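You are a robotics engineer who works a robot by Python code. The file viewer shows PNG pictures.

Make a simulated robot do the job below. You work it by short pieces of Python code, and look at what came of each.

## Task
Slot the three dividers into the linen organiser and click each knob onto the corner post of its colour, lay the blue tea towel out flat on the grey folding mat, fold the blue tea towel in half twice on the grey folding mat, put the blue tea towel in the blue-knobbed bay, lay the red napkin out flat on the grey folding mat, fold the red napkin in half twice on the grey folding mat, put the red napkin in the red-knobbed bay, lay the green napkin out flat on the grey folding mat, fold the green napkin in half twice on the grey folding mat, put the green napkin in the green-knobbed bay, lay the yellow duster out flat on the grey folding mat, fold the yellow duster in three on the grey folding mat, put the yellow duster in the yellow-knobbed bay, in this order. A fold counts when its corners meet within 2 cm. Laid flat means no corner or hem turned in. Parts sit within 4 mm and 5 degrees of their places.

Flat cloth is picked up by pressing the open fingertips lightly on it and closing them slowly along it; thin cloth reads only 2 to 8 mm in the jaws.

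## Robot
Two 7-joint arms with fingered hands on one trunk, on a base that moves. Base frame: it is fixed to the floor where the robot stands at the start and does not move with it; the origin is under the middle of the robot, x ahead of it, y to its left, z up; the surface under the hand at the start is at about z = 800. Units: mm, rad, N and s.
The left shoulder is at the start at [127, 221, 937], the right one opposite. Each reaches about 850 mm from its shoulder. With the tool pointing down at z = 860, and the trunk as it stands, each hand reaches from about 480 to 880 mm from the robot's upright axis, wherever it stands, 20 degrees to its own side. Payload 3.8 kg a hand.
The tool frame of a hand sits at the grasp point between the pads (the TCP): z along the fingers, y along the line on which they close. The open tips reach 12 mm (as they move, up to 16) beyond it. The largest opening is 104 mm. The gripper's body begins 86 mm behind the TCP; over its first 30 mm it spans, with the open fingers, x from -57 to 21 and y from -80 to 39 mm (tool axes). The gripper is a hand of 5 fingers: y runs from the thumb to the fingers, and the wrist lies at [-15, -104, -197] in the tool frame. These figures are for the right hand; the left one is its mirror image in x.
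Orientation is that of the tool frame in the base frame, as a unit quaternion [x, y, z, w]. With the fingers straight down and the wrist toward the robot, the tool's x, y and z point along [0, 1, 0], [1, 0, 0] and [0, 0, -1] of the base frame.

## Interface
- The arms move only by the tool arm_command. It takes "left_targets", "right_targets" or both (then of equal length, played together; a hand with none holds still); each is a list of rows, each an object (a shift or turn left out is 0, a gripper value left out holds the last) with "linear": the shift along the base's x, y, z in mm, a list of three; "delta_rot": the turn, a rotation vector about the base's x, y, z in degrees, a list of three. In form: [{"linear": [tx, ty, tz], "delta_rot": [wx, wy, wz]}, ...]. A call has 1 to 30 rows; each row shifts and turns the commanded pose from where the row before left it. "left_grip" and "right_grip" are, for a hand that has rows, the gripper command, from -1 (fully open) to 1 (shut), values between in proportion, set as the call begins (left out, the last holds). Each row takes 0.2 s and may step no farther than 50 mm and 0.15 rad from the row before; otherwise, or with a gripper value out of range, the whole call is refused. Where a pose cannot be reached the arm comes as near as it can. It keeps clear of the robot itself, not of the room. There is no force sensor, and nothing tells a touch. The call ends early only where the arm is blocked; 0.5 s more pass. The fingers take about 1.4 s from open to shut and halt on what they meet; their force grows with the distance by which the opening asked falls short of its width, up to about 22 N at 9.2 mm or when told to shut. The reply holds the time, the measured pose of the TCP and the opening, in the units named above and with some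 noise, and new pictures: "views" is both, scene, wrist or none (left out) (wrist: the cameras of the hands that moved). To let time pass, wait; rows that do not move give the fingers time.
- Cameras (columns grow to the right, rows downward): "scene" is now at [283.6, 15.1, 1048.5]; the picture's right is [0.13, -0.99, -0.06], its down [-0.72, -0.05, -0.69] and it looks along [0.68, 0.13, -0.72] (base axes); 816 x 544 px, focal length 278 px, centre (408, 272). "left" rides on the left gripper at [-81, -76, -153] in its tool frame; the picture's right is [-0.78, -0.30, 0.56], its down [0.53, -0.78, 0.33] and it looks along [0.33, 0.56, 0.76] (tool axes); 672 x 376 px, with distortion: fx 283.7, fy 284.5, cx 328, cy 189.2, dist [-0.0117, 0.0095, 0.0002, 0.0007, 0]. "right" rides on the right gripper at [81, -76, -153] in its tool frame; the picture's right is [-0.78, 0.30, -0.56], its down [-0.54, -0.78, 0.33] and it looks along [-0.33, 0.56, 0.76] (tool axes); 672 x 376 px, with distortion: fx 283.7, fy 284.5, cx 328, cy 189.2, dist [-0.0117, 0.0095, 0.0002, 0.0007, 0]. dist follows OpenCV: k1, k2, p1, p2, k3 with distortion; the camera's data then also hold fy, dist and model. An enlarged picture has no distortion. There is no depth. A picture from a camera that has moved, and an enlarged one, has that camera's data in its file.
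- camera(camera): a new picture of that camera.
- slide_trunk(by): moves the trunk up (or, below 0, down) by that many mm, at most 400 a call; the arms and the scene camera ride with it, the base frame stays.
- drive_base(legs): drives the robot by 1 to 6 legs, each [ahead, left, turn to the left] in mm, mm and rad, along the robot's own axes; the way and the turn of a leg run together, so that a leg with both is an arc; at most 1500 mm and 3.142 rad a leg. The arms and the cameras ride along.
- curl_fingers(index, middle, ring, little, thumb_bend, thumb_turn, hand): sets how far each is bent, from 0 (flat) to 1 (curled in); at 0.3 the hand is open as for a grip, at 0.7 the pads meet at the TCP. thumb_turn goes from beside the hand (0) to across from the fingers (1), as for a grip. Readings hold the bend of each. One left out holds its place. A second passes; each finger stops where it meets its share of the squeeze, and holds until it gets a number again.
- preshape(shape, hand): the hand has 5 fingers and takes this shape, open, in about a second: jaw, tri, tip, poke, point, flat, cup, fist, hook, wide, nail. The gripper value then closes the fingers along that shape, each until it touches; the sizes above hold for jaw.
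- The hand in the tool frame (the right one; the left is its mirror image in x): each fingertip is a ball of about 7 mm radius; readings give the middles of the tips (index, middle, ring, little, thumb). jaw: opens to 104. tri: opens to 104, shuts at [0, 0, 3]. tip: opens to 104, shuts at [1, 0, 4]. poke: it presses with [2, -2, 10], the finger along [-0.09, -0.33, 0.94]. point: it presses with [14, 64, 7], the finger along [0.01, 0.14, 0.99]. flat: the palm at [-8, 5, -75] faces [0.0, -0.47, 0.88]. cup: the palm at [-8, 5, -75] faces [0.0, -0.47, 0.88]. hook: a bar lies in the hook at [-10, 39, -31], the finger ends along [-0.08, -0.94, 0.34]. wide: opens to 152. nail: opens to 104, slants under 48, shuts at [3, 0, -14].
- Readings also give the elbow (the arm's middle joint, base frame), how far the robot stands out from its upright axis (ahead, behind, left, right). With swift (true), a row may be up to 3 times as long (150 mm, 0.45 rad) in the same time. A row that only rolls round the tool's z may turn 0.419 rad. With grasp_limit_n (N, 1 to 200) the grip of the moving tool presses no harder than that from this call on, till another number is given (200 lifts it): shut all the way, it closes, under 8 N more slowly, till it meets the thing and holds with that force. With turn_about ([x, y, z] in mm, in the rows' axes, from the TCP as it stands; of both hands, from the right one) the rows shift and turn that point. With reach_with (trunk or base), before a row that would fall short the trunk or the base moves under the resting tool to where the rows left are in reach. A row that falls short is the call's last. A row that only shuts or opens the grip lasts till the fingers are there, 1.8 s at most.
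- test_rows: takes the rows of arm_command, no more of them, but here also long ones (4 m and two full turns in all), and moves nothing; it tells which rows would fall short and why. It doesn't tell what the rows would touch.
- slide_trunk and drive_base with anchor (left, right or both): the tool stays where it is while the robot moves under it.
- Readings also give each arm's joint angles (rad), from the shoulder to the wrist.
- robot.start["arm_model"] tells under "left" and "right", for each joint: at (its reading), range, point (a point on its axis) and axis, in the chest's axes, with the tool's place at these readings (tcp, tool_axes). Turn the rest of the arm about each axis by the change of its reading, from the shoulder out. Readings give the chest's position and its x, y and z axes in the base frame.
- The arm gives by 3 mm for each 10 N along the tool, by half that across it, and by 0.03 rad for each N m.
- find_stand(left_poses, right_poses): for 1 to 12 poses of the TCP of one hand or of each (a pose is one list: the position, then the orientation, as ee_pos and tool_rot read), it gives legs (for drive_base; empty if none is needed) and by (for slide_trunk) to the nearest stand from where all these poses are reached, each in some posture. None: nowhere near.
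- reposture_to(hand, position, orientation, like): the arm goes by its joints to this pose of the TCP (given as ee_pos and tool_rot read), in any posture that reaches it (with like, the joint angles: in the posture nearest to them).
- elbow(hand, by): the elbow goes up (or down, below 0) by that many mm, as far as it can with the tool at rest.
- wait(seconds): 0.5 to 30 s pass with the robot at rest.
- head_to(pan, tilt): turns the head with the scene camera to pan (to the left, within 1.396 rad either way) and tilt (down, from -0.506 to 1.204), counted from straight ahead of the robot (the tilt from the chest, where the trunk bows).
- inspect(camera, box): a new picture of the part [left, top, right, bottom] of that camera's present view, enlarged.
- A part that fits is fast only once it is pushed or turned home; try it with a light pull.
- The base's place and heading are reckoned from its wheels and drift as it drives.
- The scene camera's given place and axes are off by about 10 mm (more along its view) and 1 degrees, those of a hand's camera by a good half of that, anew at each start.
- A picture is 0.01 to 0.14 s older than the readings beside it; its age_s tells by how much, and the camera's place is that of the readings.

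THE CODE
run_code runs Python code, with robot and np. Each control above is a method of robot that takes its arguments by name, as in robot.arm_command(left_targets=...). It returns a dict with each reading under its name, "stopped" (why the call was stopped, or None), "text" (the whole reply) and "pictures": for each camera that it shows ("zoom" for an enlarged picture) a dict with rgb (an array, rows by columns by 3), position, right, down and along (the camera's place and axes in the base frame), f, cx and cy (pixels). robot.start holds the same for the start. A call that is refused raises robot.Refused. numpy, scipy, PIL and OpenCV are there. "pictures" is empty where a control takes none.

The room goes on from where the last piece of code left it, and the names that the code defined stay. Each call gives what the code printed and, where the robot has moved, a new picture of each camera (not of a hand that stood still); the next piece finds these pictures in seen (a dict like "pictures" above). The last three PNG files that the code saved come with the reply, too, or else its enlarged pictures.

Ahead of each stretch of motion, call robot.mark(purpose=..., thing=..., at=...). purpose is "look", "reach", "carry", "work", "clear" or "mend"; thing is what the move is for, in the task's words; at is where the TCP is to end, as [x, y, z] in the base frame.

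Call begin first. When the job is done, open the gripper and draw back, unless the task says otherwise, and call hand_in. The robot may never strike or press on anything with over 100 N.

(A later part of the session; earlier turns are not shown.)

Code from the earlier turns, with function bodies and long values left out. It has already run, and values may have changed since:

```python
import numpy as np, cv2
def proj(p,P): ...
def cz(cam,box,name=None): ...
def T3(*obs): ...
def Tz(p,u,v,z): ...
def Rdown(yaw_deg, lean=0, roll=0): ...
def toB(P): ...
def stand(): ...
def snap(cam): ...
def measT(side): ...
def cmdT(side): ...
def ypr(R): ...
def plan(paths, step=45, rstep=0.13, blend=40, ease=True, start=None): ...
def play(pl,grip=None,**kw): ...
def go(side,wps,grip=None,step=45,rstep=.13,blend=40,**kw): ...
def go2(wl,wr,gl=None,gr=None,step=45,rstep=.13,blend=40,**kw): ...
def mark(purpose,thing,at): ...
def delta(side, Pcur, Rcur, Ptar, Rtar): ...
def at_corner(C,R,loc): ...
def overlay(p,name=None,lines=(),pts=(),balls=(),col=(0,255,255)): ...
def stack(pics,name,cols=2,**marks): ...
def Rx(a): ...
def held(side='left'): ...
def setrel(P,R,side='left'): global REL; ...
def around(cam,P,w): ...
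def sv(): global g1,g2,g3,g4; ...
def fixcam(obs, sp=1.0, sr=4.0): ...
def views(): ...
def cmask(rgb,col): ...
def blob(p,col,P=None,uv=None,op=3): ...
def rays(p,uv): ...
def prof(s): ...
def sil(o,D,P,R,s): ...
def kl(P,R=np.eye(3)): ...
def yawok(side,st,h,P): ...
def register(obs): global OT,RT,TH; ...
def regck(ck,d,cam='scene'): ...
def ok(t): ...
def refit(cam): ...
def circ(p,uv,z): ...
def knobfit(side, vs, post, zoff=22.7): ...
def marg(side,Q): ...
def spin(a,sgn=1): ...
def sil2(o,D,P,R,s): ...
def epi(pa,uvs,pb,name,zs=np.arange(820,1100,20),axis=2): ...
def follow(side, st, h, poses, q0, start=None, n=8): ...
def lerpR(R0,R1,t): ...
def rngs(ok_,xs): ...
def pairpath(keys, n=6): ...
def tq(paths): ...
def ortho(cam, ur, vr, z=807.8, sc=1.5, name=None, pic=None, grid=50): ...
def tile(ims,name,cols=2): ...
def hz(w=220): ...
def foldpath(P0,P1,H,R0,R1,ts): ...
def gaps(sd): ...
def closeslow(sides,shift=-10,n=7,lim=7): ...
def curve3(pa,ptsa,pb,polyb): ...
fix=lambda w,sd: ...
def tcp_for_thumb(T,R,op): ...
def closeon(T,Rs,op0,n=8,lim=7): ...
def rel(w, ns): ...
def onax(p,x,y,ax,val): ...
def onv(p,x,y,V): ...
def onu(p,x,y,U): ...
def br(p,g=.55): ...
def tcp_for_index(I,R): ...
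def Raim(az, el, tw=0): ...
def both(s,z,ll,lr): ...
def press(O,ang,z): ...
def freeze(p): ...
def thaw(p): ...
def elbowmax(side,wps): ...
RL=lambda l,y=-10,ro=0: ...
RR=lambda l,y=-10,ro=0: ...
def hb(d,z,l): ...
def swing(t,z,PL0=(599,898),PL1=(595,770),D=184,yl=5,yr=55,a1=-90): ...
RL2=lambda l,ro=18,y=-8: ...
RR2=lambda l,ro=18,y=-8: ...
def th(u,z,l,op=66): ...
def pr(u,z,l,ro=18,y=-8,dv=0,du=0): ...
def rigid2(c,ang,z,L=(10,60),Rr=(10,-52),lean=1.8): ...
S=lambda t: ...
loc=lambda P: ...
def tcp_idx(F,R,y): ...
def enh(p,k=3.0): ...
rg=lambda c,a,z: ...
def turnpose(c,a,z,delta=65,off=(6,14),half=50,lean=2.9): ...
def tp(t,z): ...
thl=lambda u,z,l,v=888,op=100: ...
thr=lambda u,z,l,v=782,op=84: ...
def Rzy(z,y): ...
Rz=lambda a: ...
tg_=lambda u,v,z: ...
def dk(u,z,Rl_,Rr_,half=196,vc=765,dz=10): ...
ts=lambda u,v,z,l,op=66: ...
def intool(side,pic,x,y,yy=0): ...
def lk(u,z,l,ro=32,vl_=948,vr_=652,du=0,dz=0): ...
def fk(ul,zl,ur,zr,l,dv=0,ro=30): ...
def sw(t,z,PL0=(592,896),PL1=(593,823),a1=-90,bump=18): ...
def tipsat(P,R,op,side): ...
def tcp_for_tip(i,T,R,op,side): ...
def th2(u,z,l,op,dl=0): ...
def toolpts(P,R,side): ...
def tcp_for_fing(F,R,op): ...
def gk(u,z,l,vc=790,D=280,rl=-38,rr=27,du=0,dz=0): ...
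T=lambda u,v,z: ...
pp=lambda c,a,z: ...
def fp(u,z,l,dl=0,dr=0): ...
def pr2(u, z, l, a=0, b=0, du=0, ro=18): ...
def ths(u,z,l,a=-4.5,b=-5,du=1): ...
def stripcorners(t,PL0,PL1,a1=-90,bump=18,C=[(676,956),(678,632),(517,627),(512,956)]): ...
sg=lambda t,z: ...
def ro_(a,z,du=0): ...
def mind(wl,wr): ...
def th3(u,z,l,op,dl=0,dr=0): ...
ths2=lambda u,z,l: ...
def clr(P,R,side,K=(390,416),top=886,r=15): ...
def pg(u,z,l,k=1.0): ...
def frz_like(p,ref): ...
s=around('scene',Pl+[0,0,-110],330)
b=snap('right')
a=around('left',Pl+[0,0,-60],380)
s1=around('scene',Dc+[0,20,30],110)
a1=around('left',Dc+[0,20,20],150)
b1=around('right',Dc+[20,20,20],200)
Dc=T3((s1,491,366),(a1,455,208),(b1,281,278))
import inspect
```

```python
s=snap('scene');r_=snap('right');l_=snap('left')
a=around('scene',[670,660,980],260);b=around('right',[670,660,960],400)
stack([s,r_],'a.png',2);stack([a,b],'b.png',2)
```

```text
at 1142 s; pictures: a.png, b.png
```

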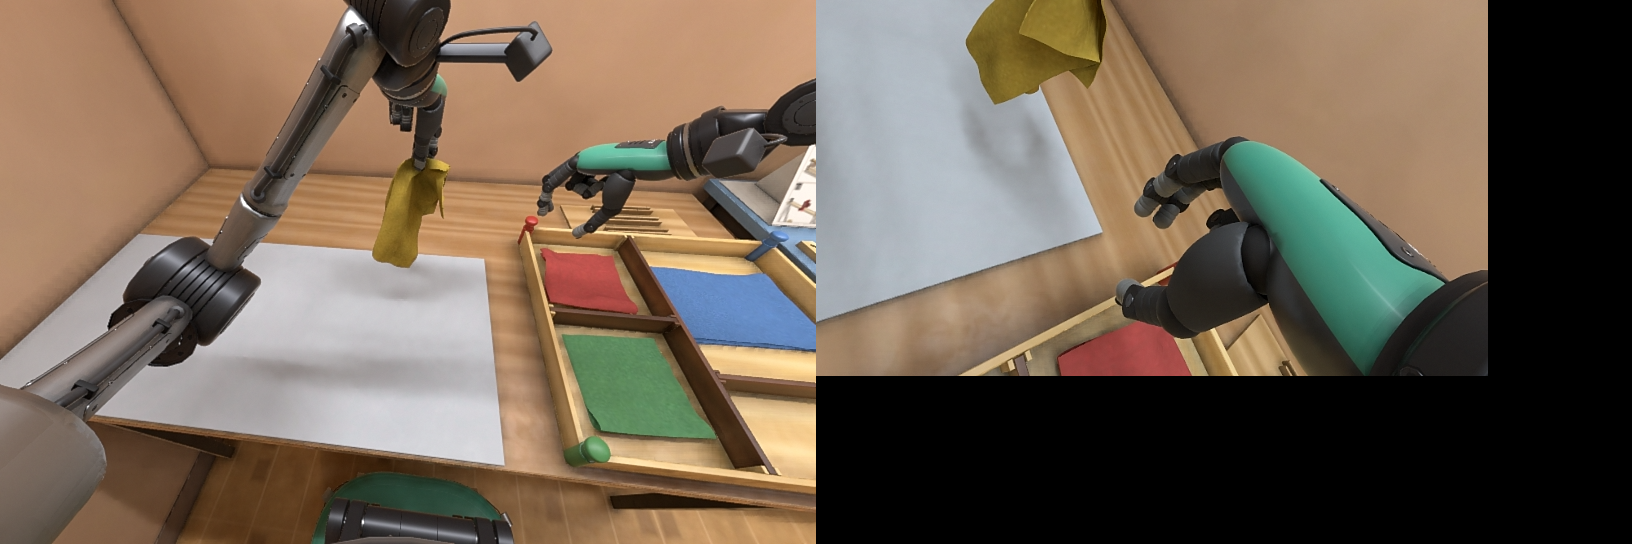

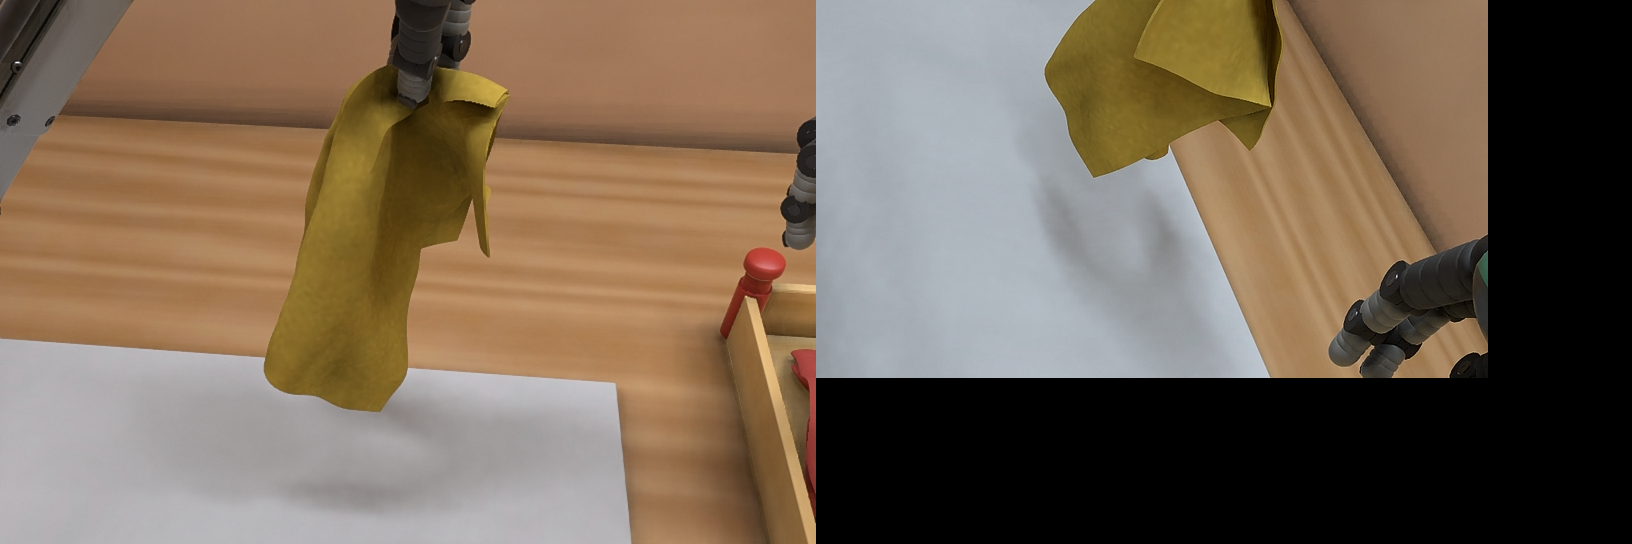

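```python
print(cmdT('left')[0],cmdT('right')[0])
for dy in (0,-20,-30):
    a=np.radians(dy);M=np.array([[np.cos(a),-np.sin(a)],[np.sin(a),np.cos(a)]])
    Dn=np.array([700,660])+M@[-46.6,14]
    Pl=[700,660,1180];Rl=Rdown(-8+dy,8,5)
    print(dy,Dn,tq({'left':[(Pl,Rl)]}))
    for roll in (98,110,120):
        R=Rdown(36+dy,-5,roll);P=np.array([*Dn,1002.])
        print('  ',roll,tq({'right':[(P-R[:,2]*70,R),(P,R)]}),toolpts(P,R,'right'))
```

```text
[ 700.  660. 1075.] [ 665.5  443.1 1009. ]
0 [653.4 674. ] every row is in reach
   98 every row is in reach {'cam': array([ 692.,  501., 1067.]), 'wrist': array([680., 455., 969.]), 'ring': array([680., 646., 950.]), 'thenar': array([641., 585., 998.])}
   110 every row is in reach {'cam': array([ 695.,  492., 1032.]), 'wrist': array([670., 463., 930.]), 'ring': array([673., 655., 944.]), 'thenar': array([638., 587., 985.])}
   120 every row is in reach {'cam': array([ 693.,  489., 1002.]), 'wrist': array([658., 475., 900.]), 'ring': array([667., 663., 940.]), 'thenar': array([634., 590., 975.])}
-20 [661.   689.09] every row is in reach
   98 every row is in reach {'cam': array([ 638.,  513., 1067.]), 'wrist': array([611., 474., 969.]), 'ring': array([677., 654., 950.]), 'thenar': array([619., 610., 998.])}
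   110 every row is in reach {'cam': array([ 637.,  504., 1032.]), 'wrist': array([604., 486., 930.]), 'ring': array([673., 665., 944.]), 'thenar': array([617., 613., 985.])}
   120 every row is in reach {'cam': array([ 635.,  502., 1002.]), 'wrist': array([597., 501., 900.]), 'ring': array([670., 675., 940.]), 'thenar': array([614., 617., 975.])}
-30 [666.64 695.42] every row is in reach
   98 every row is in reach {'cam': array([ 613.,  526., 1067.]), 'wrist': array([580., 492., 969.]), 'ring': array([676., 658., 950.]), 'thenar': array([611., 625., 998.])}
   110 every row is in reach {'cam': array([ 611.,  517., 1032.]), 'wrist': array([575., 505., 930.]), 'ring': array([674., 669., 944.]), 'thenar': array([610., 628., 985.])}
   120 every row is in reach {'cam': array([ 609.,  515., 1002.]), 'wrist': array([571., 521., 900.]), 'ring': array([673., 680., 940.]), 'thenar': array([608., 633., 975.])}
at 1142 s; pictures: scene
```

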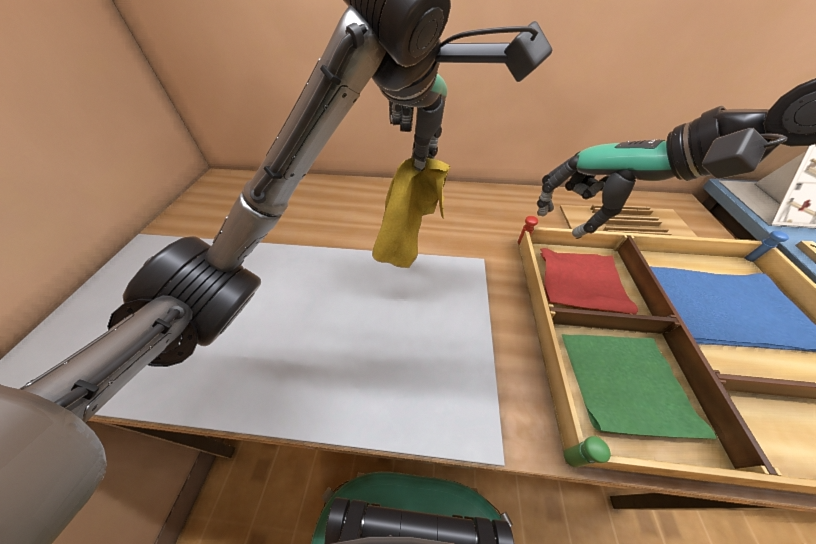

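```python
Pl=np.array([700,660,1180.]);Rl=Rdown(-23,8,5)
R=Rdown(21,-5,106);P=np.array([658.6,685.6,1003.]);Ppre=P-R[:,2]*75
mark('reach','corner of the yellow duster',Ppre)
r=go2([(Pl,Rl)],[(Ppre,R)],gr=32,step=30,rstep=.12)
print(measT('left')[0],measT('right')[0],gaps('left'),gaps('right'))
s=around('scene',[660,680,1030],200);b=around('right',[658,685,1005],260)
stack([s,b],'a.png',2)
```

```text
[ 699.52  658.45 1181.3 ] [680.79 617.57 982.9 ] [15.6 14.8] [48.3 47.8]
at 1147 s; pictures: scene, right, left, a.png
```

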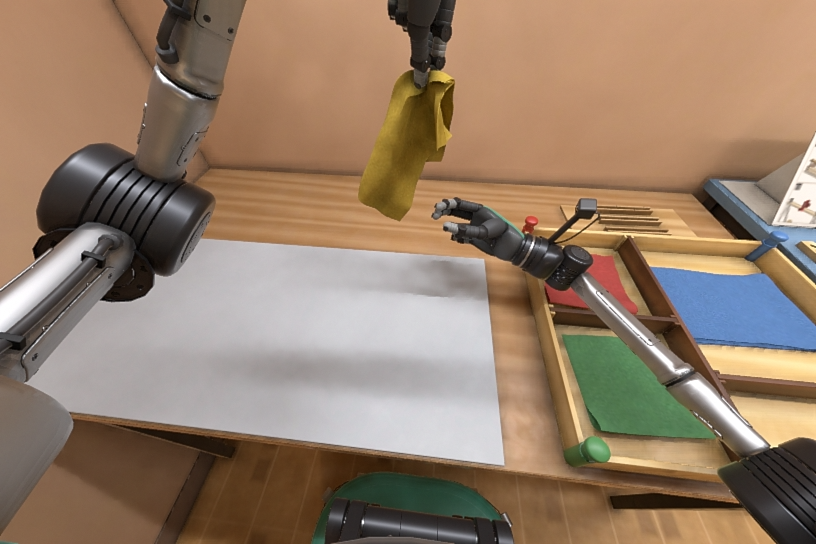

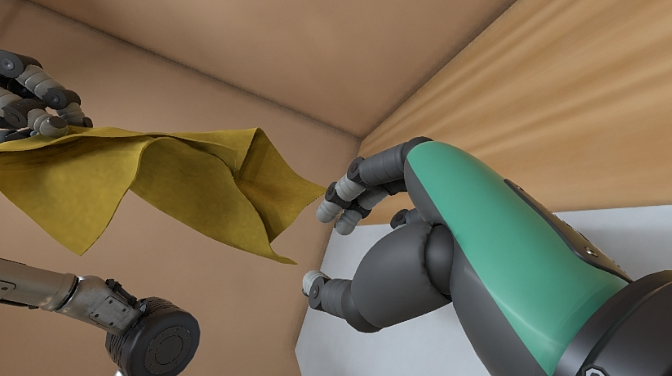

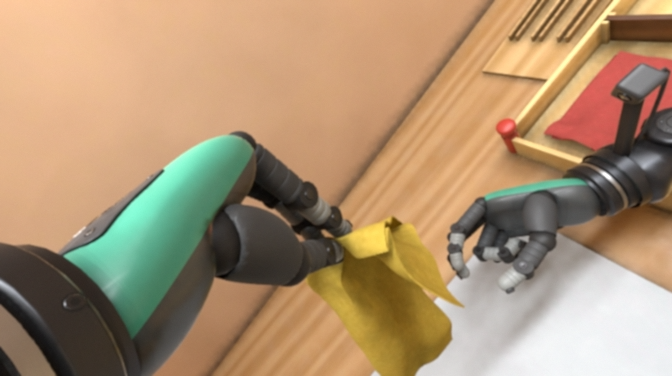

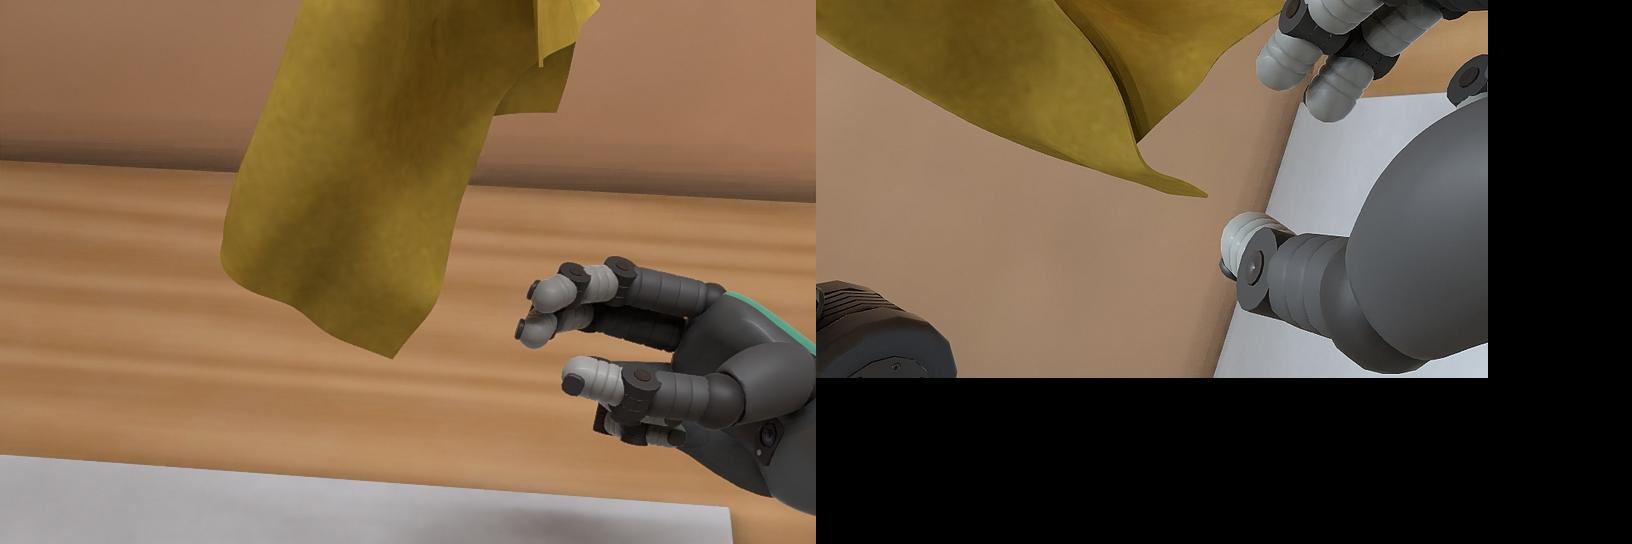

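```python
D,e=T3((s,392,358),(b,1208-816,196));print(D,e)
h1=curve3(s,[(415,328),(436,298),(444,262),(455,215),(470,175)],b,[(392,196),(360,180),(332,167),(320,145),(300,95),(275,45),(240,0)])
Pc,Rc=measT('right')
print('in tool',(D-Pc)@Rc);print(((h1-Pc)@Rc).round(1))
h2=curve3(s,[(360,348),(330,333),(300,310)],b,[(392,196),(355,194),(300,175),(200,140),(100,95),(0,38)])
print(((h2-Pc)@Rc).round(1))
```

```text
[661.42 688.51 987.61] [0.7, 0.7]
(415, 328) [  0. 353. 177.] [ 663.5  679.4 1002.5]
(436, 298) [  0. 324. 153.] [ 668.   671.6 1014. ]
(444, 262) [  0. 307. 112.] [ 678.3  669.6 1023.5]
(455, 215) [  0. 282.  60.] [ 690.9  666.6 1036.1]
(470, 175) [  0. 253.  17.] [ 699.7  661.9 1048.2]
in tool [-15.08   7.15  71.77]
[[ 1.6  4.5 67. ]
 [15.2  4.9 61.6]
 [26.6 12.8 59.1]
 [41.6 22.3 55.8]
 [55.8 27.7 51.9]]
(360, 348) [  0. 361. 194.] [657.6 700.6 995.7]
(330, 333) [  0. 339. 188.] [ 656.5  711.9 1002.9]
(300, 310) [  0. 309. 178.] [ 655.9  722.7 1013.7]
[[-10.8   7.2  86.2]
 [ -6.6   9.6  98.8]
 [  1.1  12.  111.7]]
at 1147 s; pictures: none, as the robot has not moved
```

```python
Pc,Rc=cmdT('right');Pm,Rm=measT('right')
P1=Pc+Rm@[2,6,35];P2=Pc+Rm@[3,6,79]
mark('reach','corner of the yellow duster',P2)
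r=go('right',[(P1,Rc),(P2,Rc)],step=20)
s=around('scene',[660,690,1005],110);b=around('right',P2,200)
stack([s,b],'a.png',2)
```

```text
at 1148 s; pictures: scene, right, a.png
```

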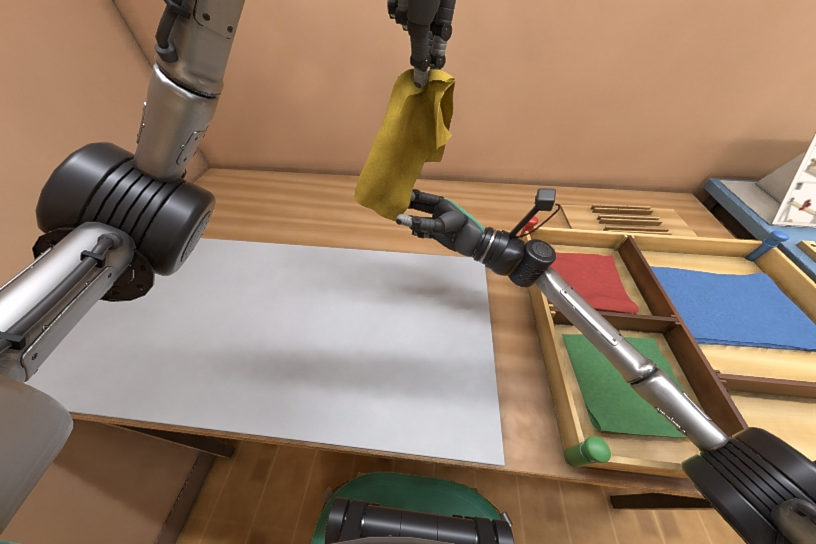

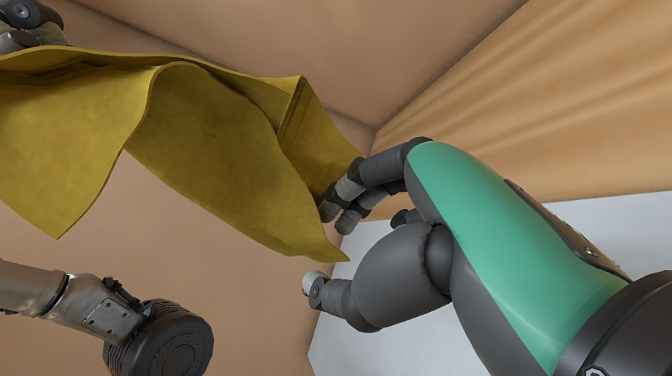

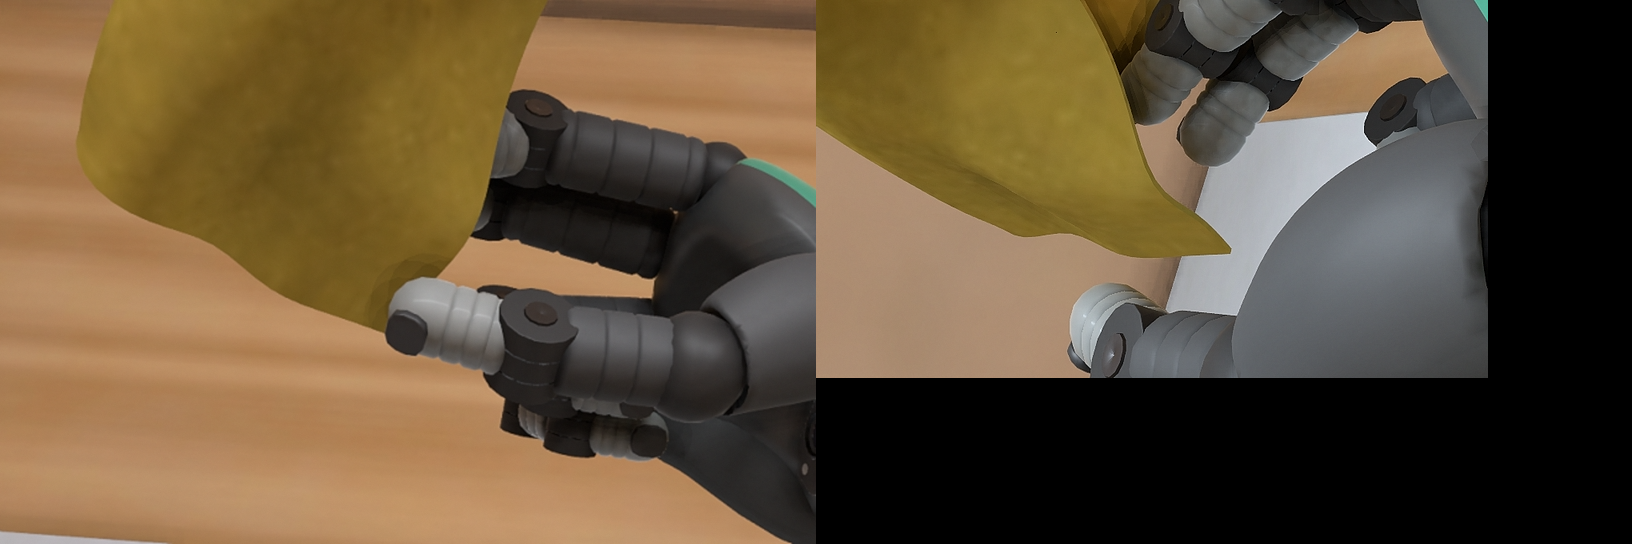

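```python
Pc,Rc=cmdT('right')
mark('reach','corner of the yellow duster',Pc)
r=play({'right':[(Pc,Rc)]*7},{'right':0},grasp_limit_n=12)
print(gaps('right'),gaps('left'))
s=around('scene',[660,690,1005],110);b=around('right',Pc,200)
stack([s,b],'a.png',2)
```

```text
[13.9 10.5] [15.6 14.8]
at 1152 s; pictures: scene, right, a.png
```

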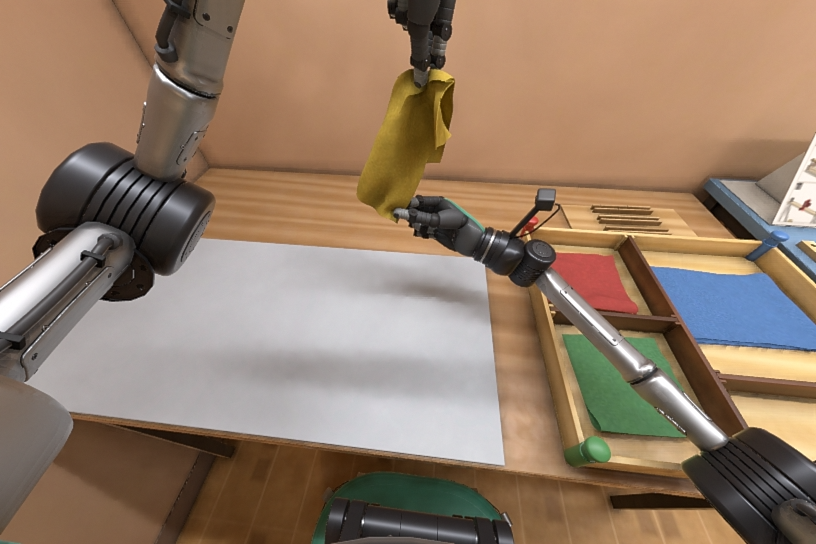

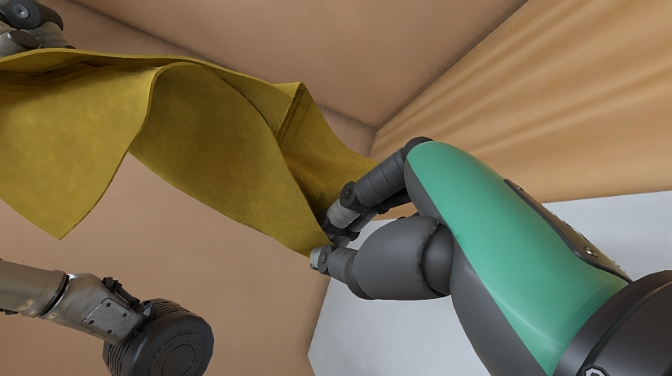

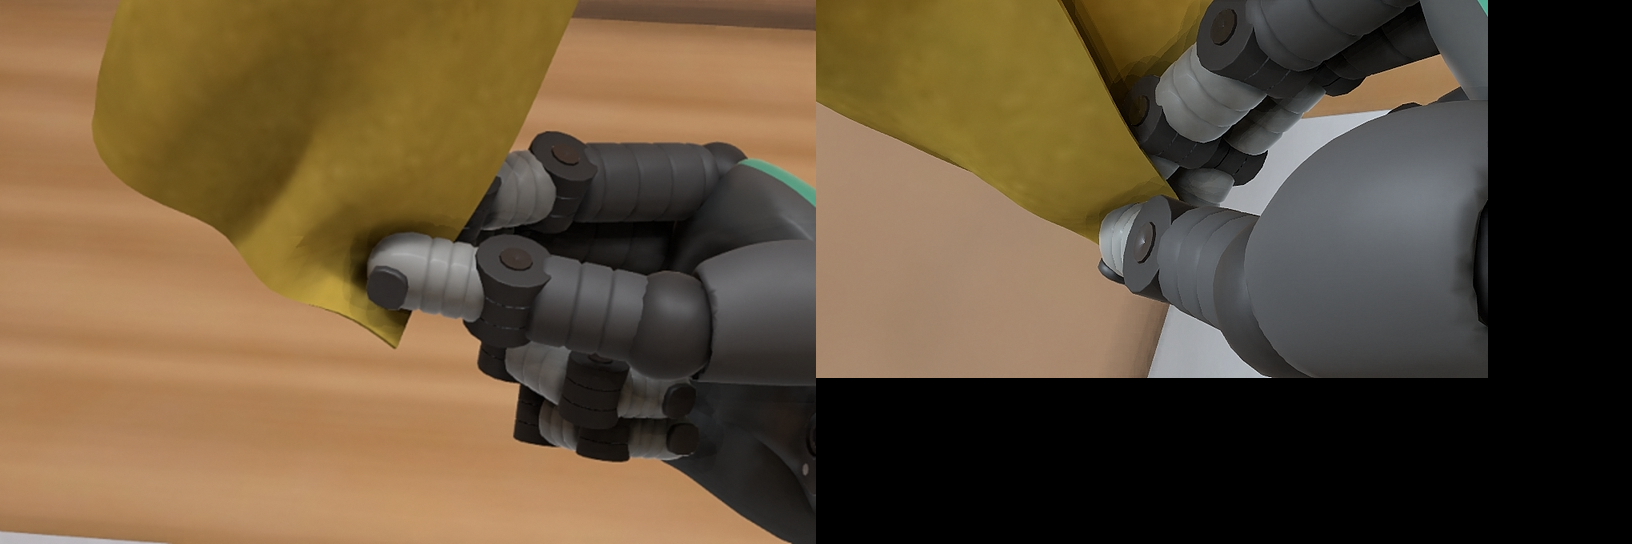

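```python
keys=[([678,770,1160],Rdown(-15,8,-18),[655,625,1075],Rdown(15,0,72)),([655,785,1085],Rdown(-8,8,-35),[640,650,1178],Rdown(8,0,36))]
wl,wr=pairpath(keys,5)
print(tq({'left':wl,'right':wr}));print(mind(wl,wr))
print([round(np.linalg.norm(a[0]-b[0])) for a,b in zip(wl,wr)])
print(np.round([w[0] for w in wr]))
```

```text
every row is in reach
[(256, 'thenar', 'thenar'), (266, 'thenar', 'thenar'), (274, 'thenar', 'thenar'), (279, 'thenar', 'thenar'), (282, 'thenar', 'thenar'), (281, 'thenar', 'thenar'), (276, 'thenar', 'thenar'), (270, 'cam', 'cam'), (249, 'cam', 'thenar'), (226, 'cam', 'thenar'), (218, 'cam', 'thenar')]
[178, 176, 174, 172, 170, 169, 168, 167, 166, 165]
[[ 660.  676. 1011.]
 [ 657.  659. 1021.]
 [ 656.  642. 1036.]
 [ 655.  631. 1056.]
 [ 655.  625. 1075.]
 [ 651.  622. 1093.]
 [ 647.  623. 1116.]
 [ 644.  628. 1139.]
 [ 642.  638. 1161.]
 [ 640.  650. 1178.]]
at 1152 s; pictures: scene
```

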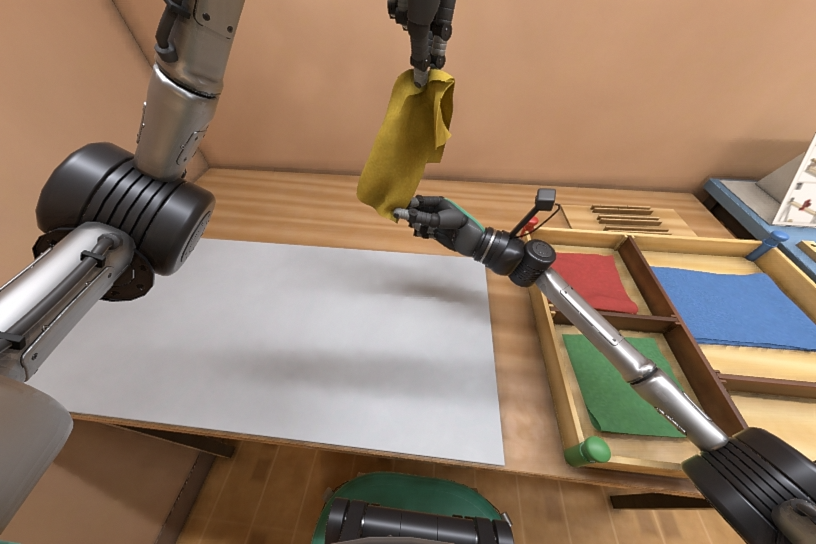

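```python
mark('work','yellow duster',wr[-1][0])
r=go2(wl,wr,step=28,rstep=.11,blend=20)
print(gaps('left'),gaps('right'))
stack(hz(380),'a.png',2)
```

```text
[15.6 15.2] [13.9 10.4]
at 1156 s; pictures: scene, right, left, a.png
```

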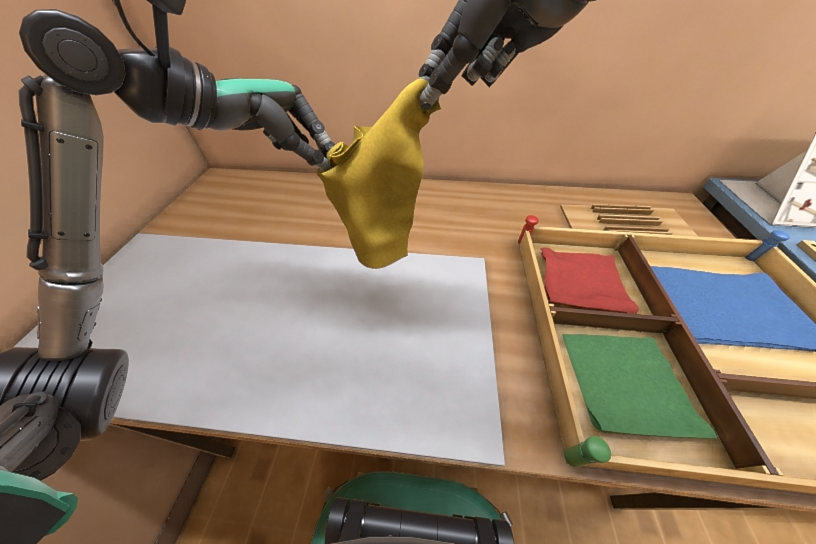

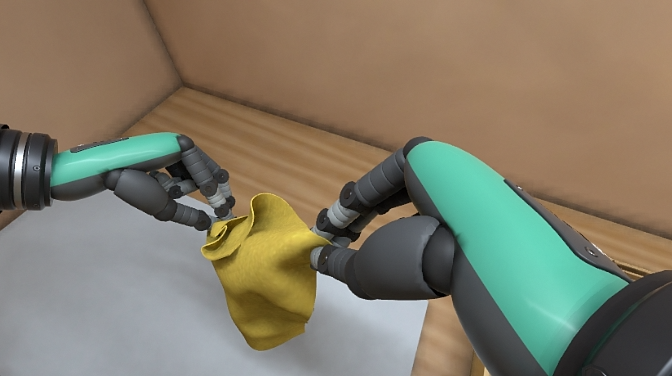

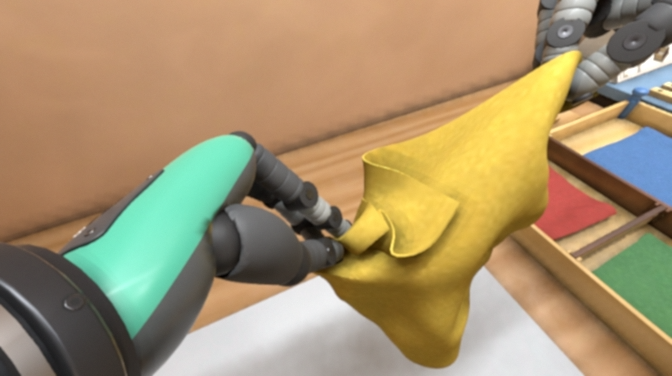

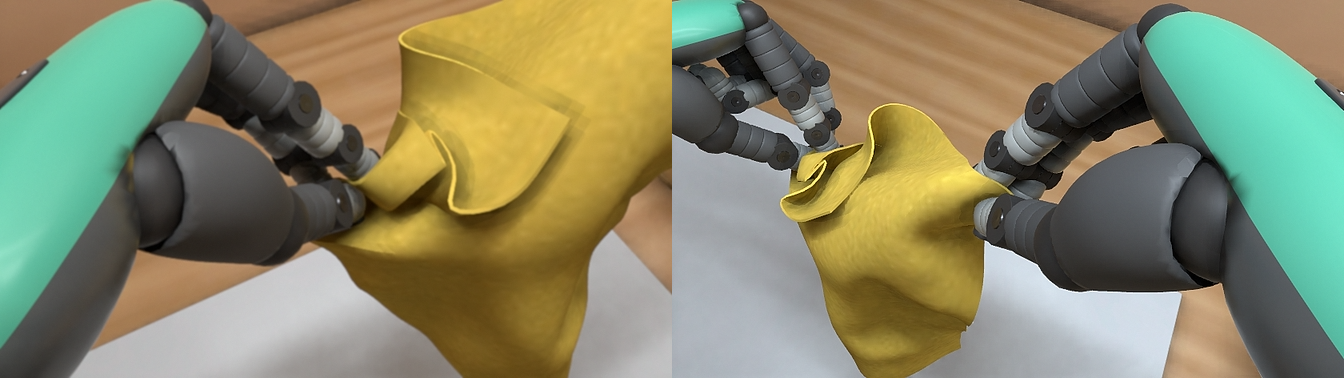

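```python
Pl,Rl=cmdT('left')
W=[(Pl+[0,45,5],Rdown(-8,6,-45)),([640,835,1030],Rdown(-8,0,-70)),([635,800,975],Rdown(-8,0,-92))]
print(tq({'left':W}))
mark('reach','second corner of the yellow duster',W[-1][0])
pl=plan({'left':W},30,.12,40)
r=play({'left':[(Pl,Rl)]*2+pl['left']},{'left':40},grasp_limit_n=200)
print(gaps('left'),gaps('right'))
s=around('scene',[640,660,1020],420);l=snap('left')
stack([s,l],'a.png',2)
```

```text
every row is in reach
[55.4 55.5] [12.3 10.4]
at 1161 s; pictures: scene, left, a.png
```

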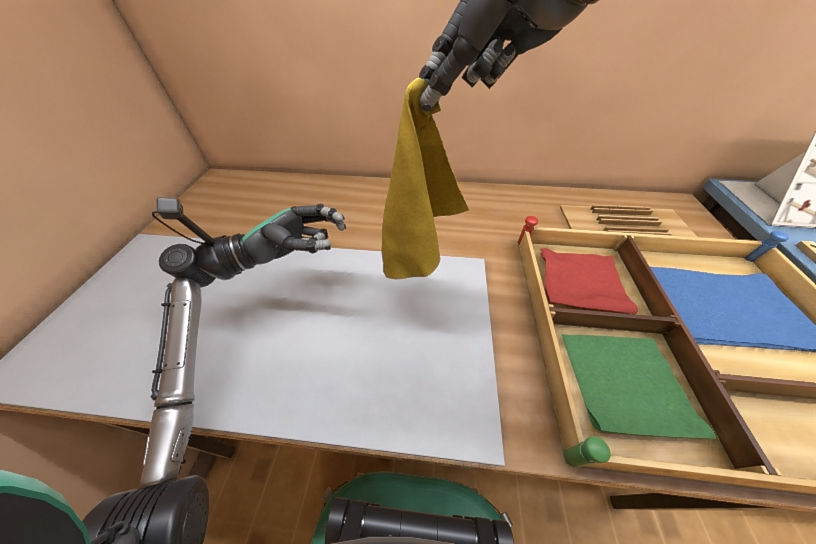

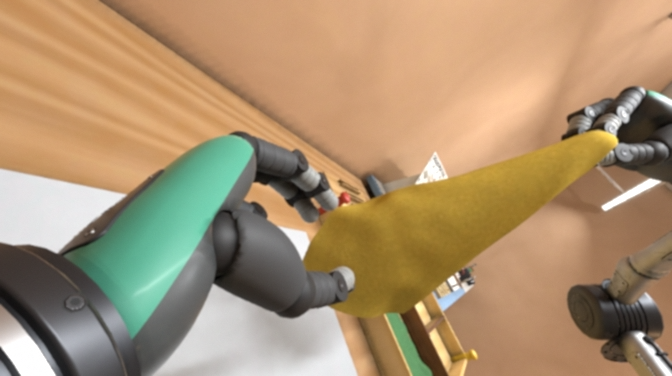

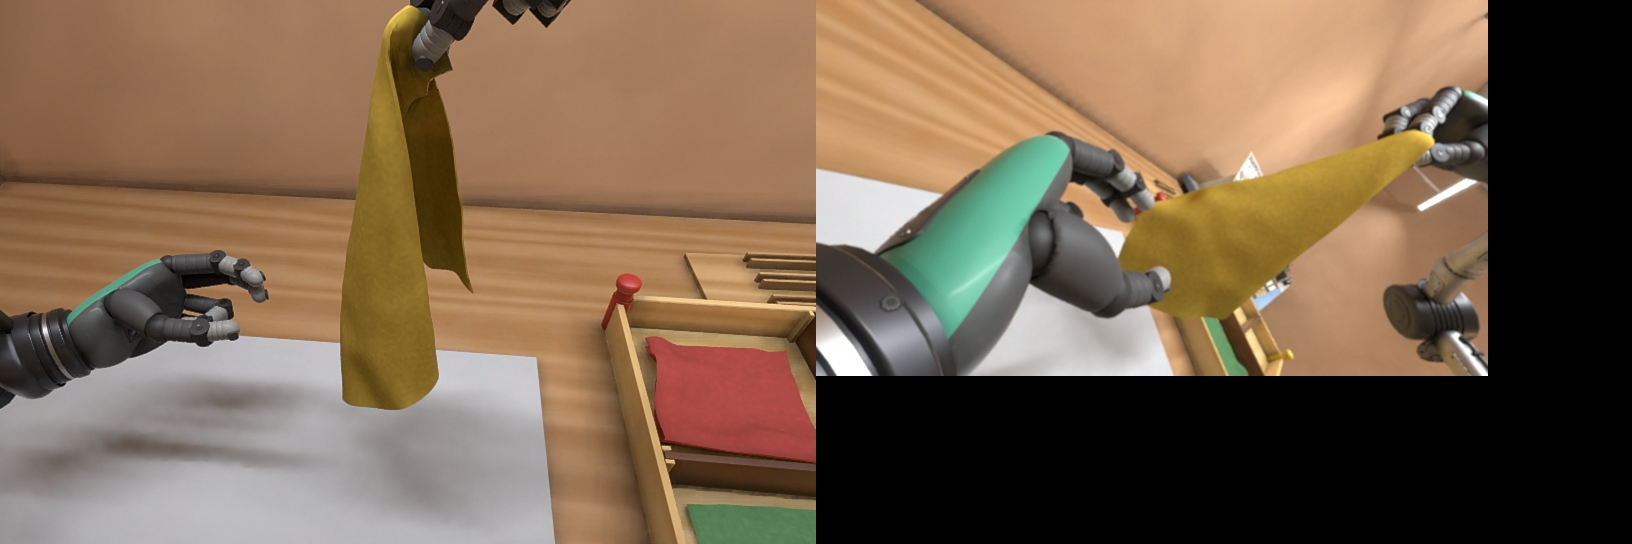

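```python
s1=around('scene',[640,660,1150],130);s2=around('scene',[650,650,960],220)
r1=snap('right');r2=around('right',[640,660,1000],200)
stack([br(s1,.7),br(s2,.7)],'a.png',2);stack([r1,br(r2,.7)],'b.png',2)
l1=around('left',[640,670,950],260);stack([l1],'c.png',1)
```

```text
at 1167 s; pictures: a.png, b.png, c.png
```

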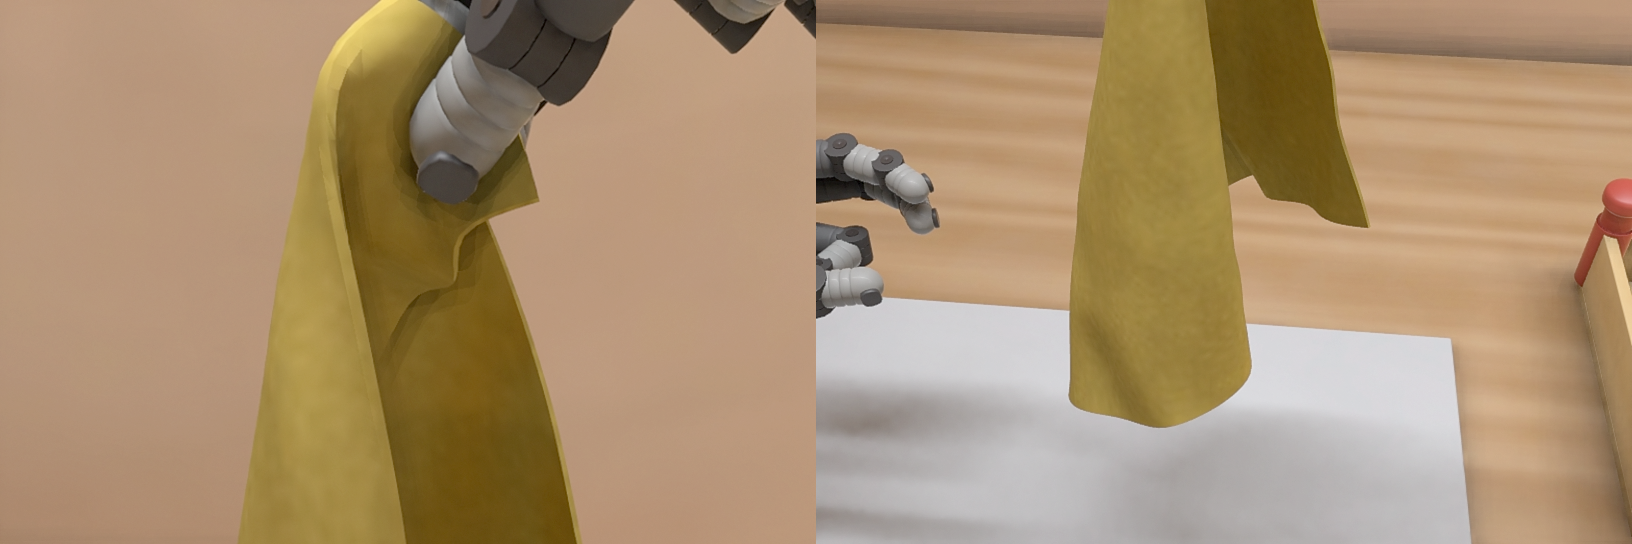

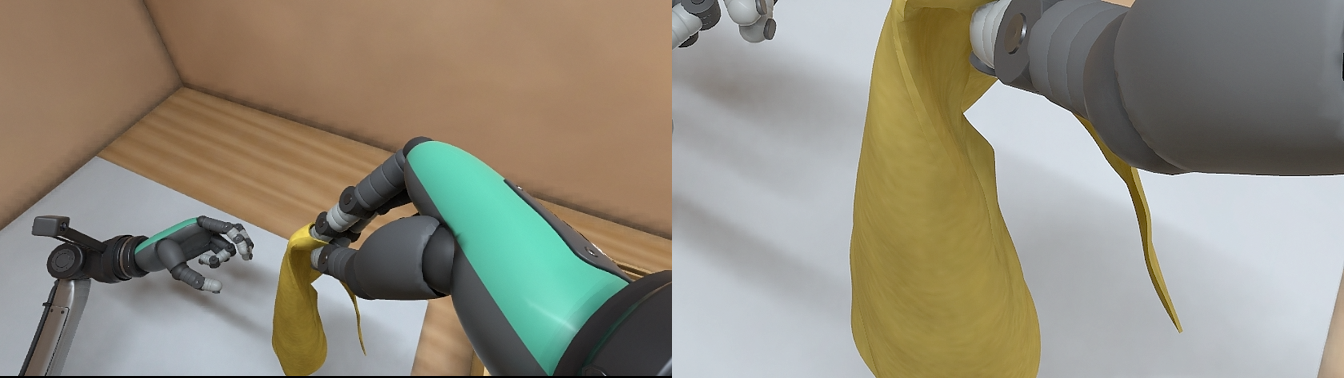

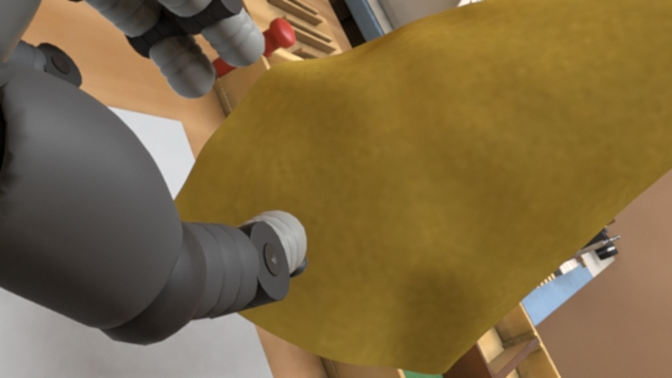

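```python
C,e=T3((s2,552,227),(r2,509,331));print('C',C,e)
Dp=T3((s1,538,201),(r1,326,250))[0];Pr_,Rr_=measT('right');print(Pr_,np.linalg.norm(C-Pr_))
for z in (940,950,960,970,990): 
    X=Tz(r2,322,147,z);print(z,X,np.linalg.norm(X-Pr_),proj(s2,toB(X)).round(),proj(l1,toB(X)).round())
print('front edge',[Tz(r2,*q,955).round() for q in [(322,147),(292,113),(326,230),(366,320),(180,320)]])
print(T3((s2,255,400),(l1,270,62)),T3((s2,345,427),(l1,443,372)))
r3=cz('right',[255,220,435,376]);stack([br(r3,.8)],'a.png',1)
```

```text
C [ 621.37  593.96 1016.17] [1.5, 1.5]
[ 635.45  651.35 1176.2 ] 170.58779947949841
940 [665.66 680.86 940.  ] 239.94573612586314 [[346. 277.]] [[283. 143.]]
950 [663.24 679.3  950.  ] 229.60839193206152 [[349. 265.]] [[306. 138.]]
960 [660.82 677.74 960.  ] 219.2775484857616 [[352. 253.]] [[329. 132.]]
970 [658.4  676.18 970.  ] 208.95416999399035 [[354. 240.]] [[353. 127.]]
990 [653.56 673.06 990.  ] 188.33471725824145 [[360. 213.]] [[402. 116.]]
front edge [array([662., 679., 955.]), array([669., 696., 955.]), array([634., 663., 955.]), array([613., 637., 955.]), array([584., 699., 955.])]
(array([647.1 , 722.59, 936.81]), [45.4, 45.4]) (array([562.02, 669.72, 958.3 ]), [0.8, 0.8])
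at 1170 s; pictures: a.png
```

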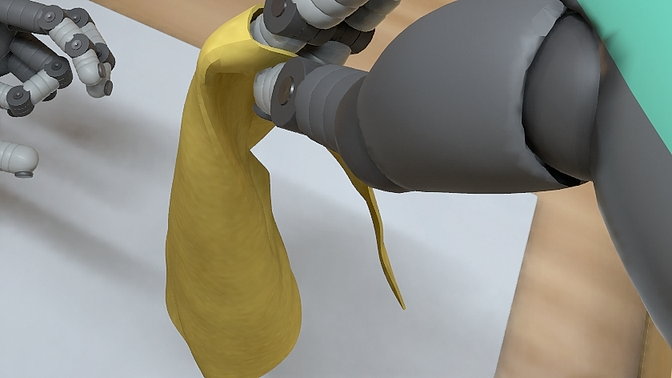

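```python
for q in [(270,62),(235,105),(176,205),(240,312),(322,356),(443,372),(520,300),(610,220),(330,55),(420,22)]:
    print(q,[onv(l1,*q,v).round() for v in (680,700,720)])
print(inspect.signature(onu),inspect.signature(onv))
h=curve3(s2,[(255,400),(275,411),(310,418),(345,427),(380,418),(410,400),(435,370)],l1,[(443,372),(380,368),(322,356),(240,312),(176,205),(235,105),(270,62)])
```

```text
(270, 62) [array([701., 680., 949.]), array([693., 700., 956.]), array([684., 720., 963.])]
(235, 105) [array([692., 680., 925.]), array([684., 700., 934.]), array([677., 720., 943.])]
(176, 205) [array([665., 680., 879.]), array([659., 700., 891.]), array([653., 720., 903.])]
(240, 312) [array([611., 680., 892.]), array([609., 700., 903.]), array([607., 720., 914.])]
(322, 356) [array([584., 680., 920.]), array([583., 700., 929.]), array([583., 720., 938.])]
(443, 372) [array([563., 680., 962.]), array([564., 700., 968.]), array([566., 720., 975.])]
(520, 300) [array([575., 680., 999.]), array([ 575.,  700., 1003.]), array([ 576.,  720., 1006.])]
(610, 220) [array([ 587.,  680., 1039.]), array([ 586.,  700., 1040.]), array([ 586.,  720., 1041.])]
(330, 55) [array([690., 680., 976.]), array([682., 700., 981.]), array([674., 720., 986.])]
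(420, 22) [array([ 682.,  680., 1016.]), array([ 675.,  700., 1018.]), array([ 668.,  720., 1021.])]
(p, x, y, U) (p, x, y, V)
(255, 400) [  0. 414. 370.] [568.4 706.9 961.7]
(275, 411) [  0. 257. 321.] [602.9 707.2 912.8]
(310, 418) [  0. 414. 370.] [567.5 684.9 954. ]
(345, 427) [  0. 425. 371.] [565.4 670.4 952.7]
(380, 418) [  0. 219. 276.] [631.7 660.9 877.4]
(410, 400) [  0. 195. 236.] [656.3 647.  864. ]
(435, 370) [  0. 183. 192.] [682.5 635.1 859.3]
at 1170 s; pictures: none, as the robot has not moved
```

```python
print(T3((r2,322,147),(l1,176,205)),T3((r2,322,147),(l1,178,225)),T3((r2,322,147),(l1,190,260)))
def enh(p,lo=1,hi=99):
    q=dict(p);a=p['rgb'].astype(float);m=(a[...,0]>a[...,2]*1.6);g=a[...,1]
    l,h=np.percentile(g[m],[lo,hi]);o=np.clip((g-l)/(h-l),0,1)*255
    q['rgb']=np.where(m[...,None],np.stack([o,o,o*.6],-1),a).astype(np.uint8);return q
ra=cz('right',[255,222,367,285]);rb=cz('right',[255,270,367,333]);rc=cz('right',[255,313,367,376])
stack([enh(ra),enh(rb),enh(rc)],'a.png',1)
sa=cz('scene',[365,110,500,200]);sb=cz('scene',[365,195,500,285])
stack([enh(sa),enh(sb)],'b.png',1)
```

```text
(array([670.64, 687.97, 885.56]), [8.0, 8.0]) (array([666.57, 687.81, 884.07]), [12.3, 12.3]) (array([658.17, 687.43, 885.89]), [20.0, 20.0])
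at 1171 s; pictures: a.png, b.png
```

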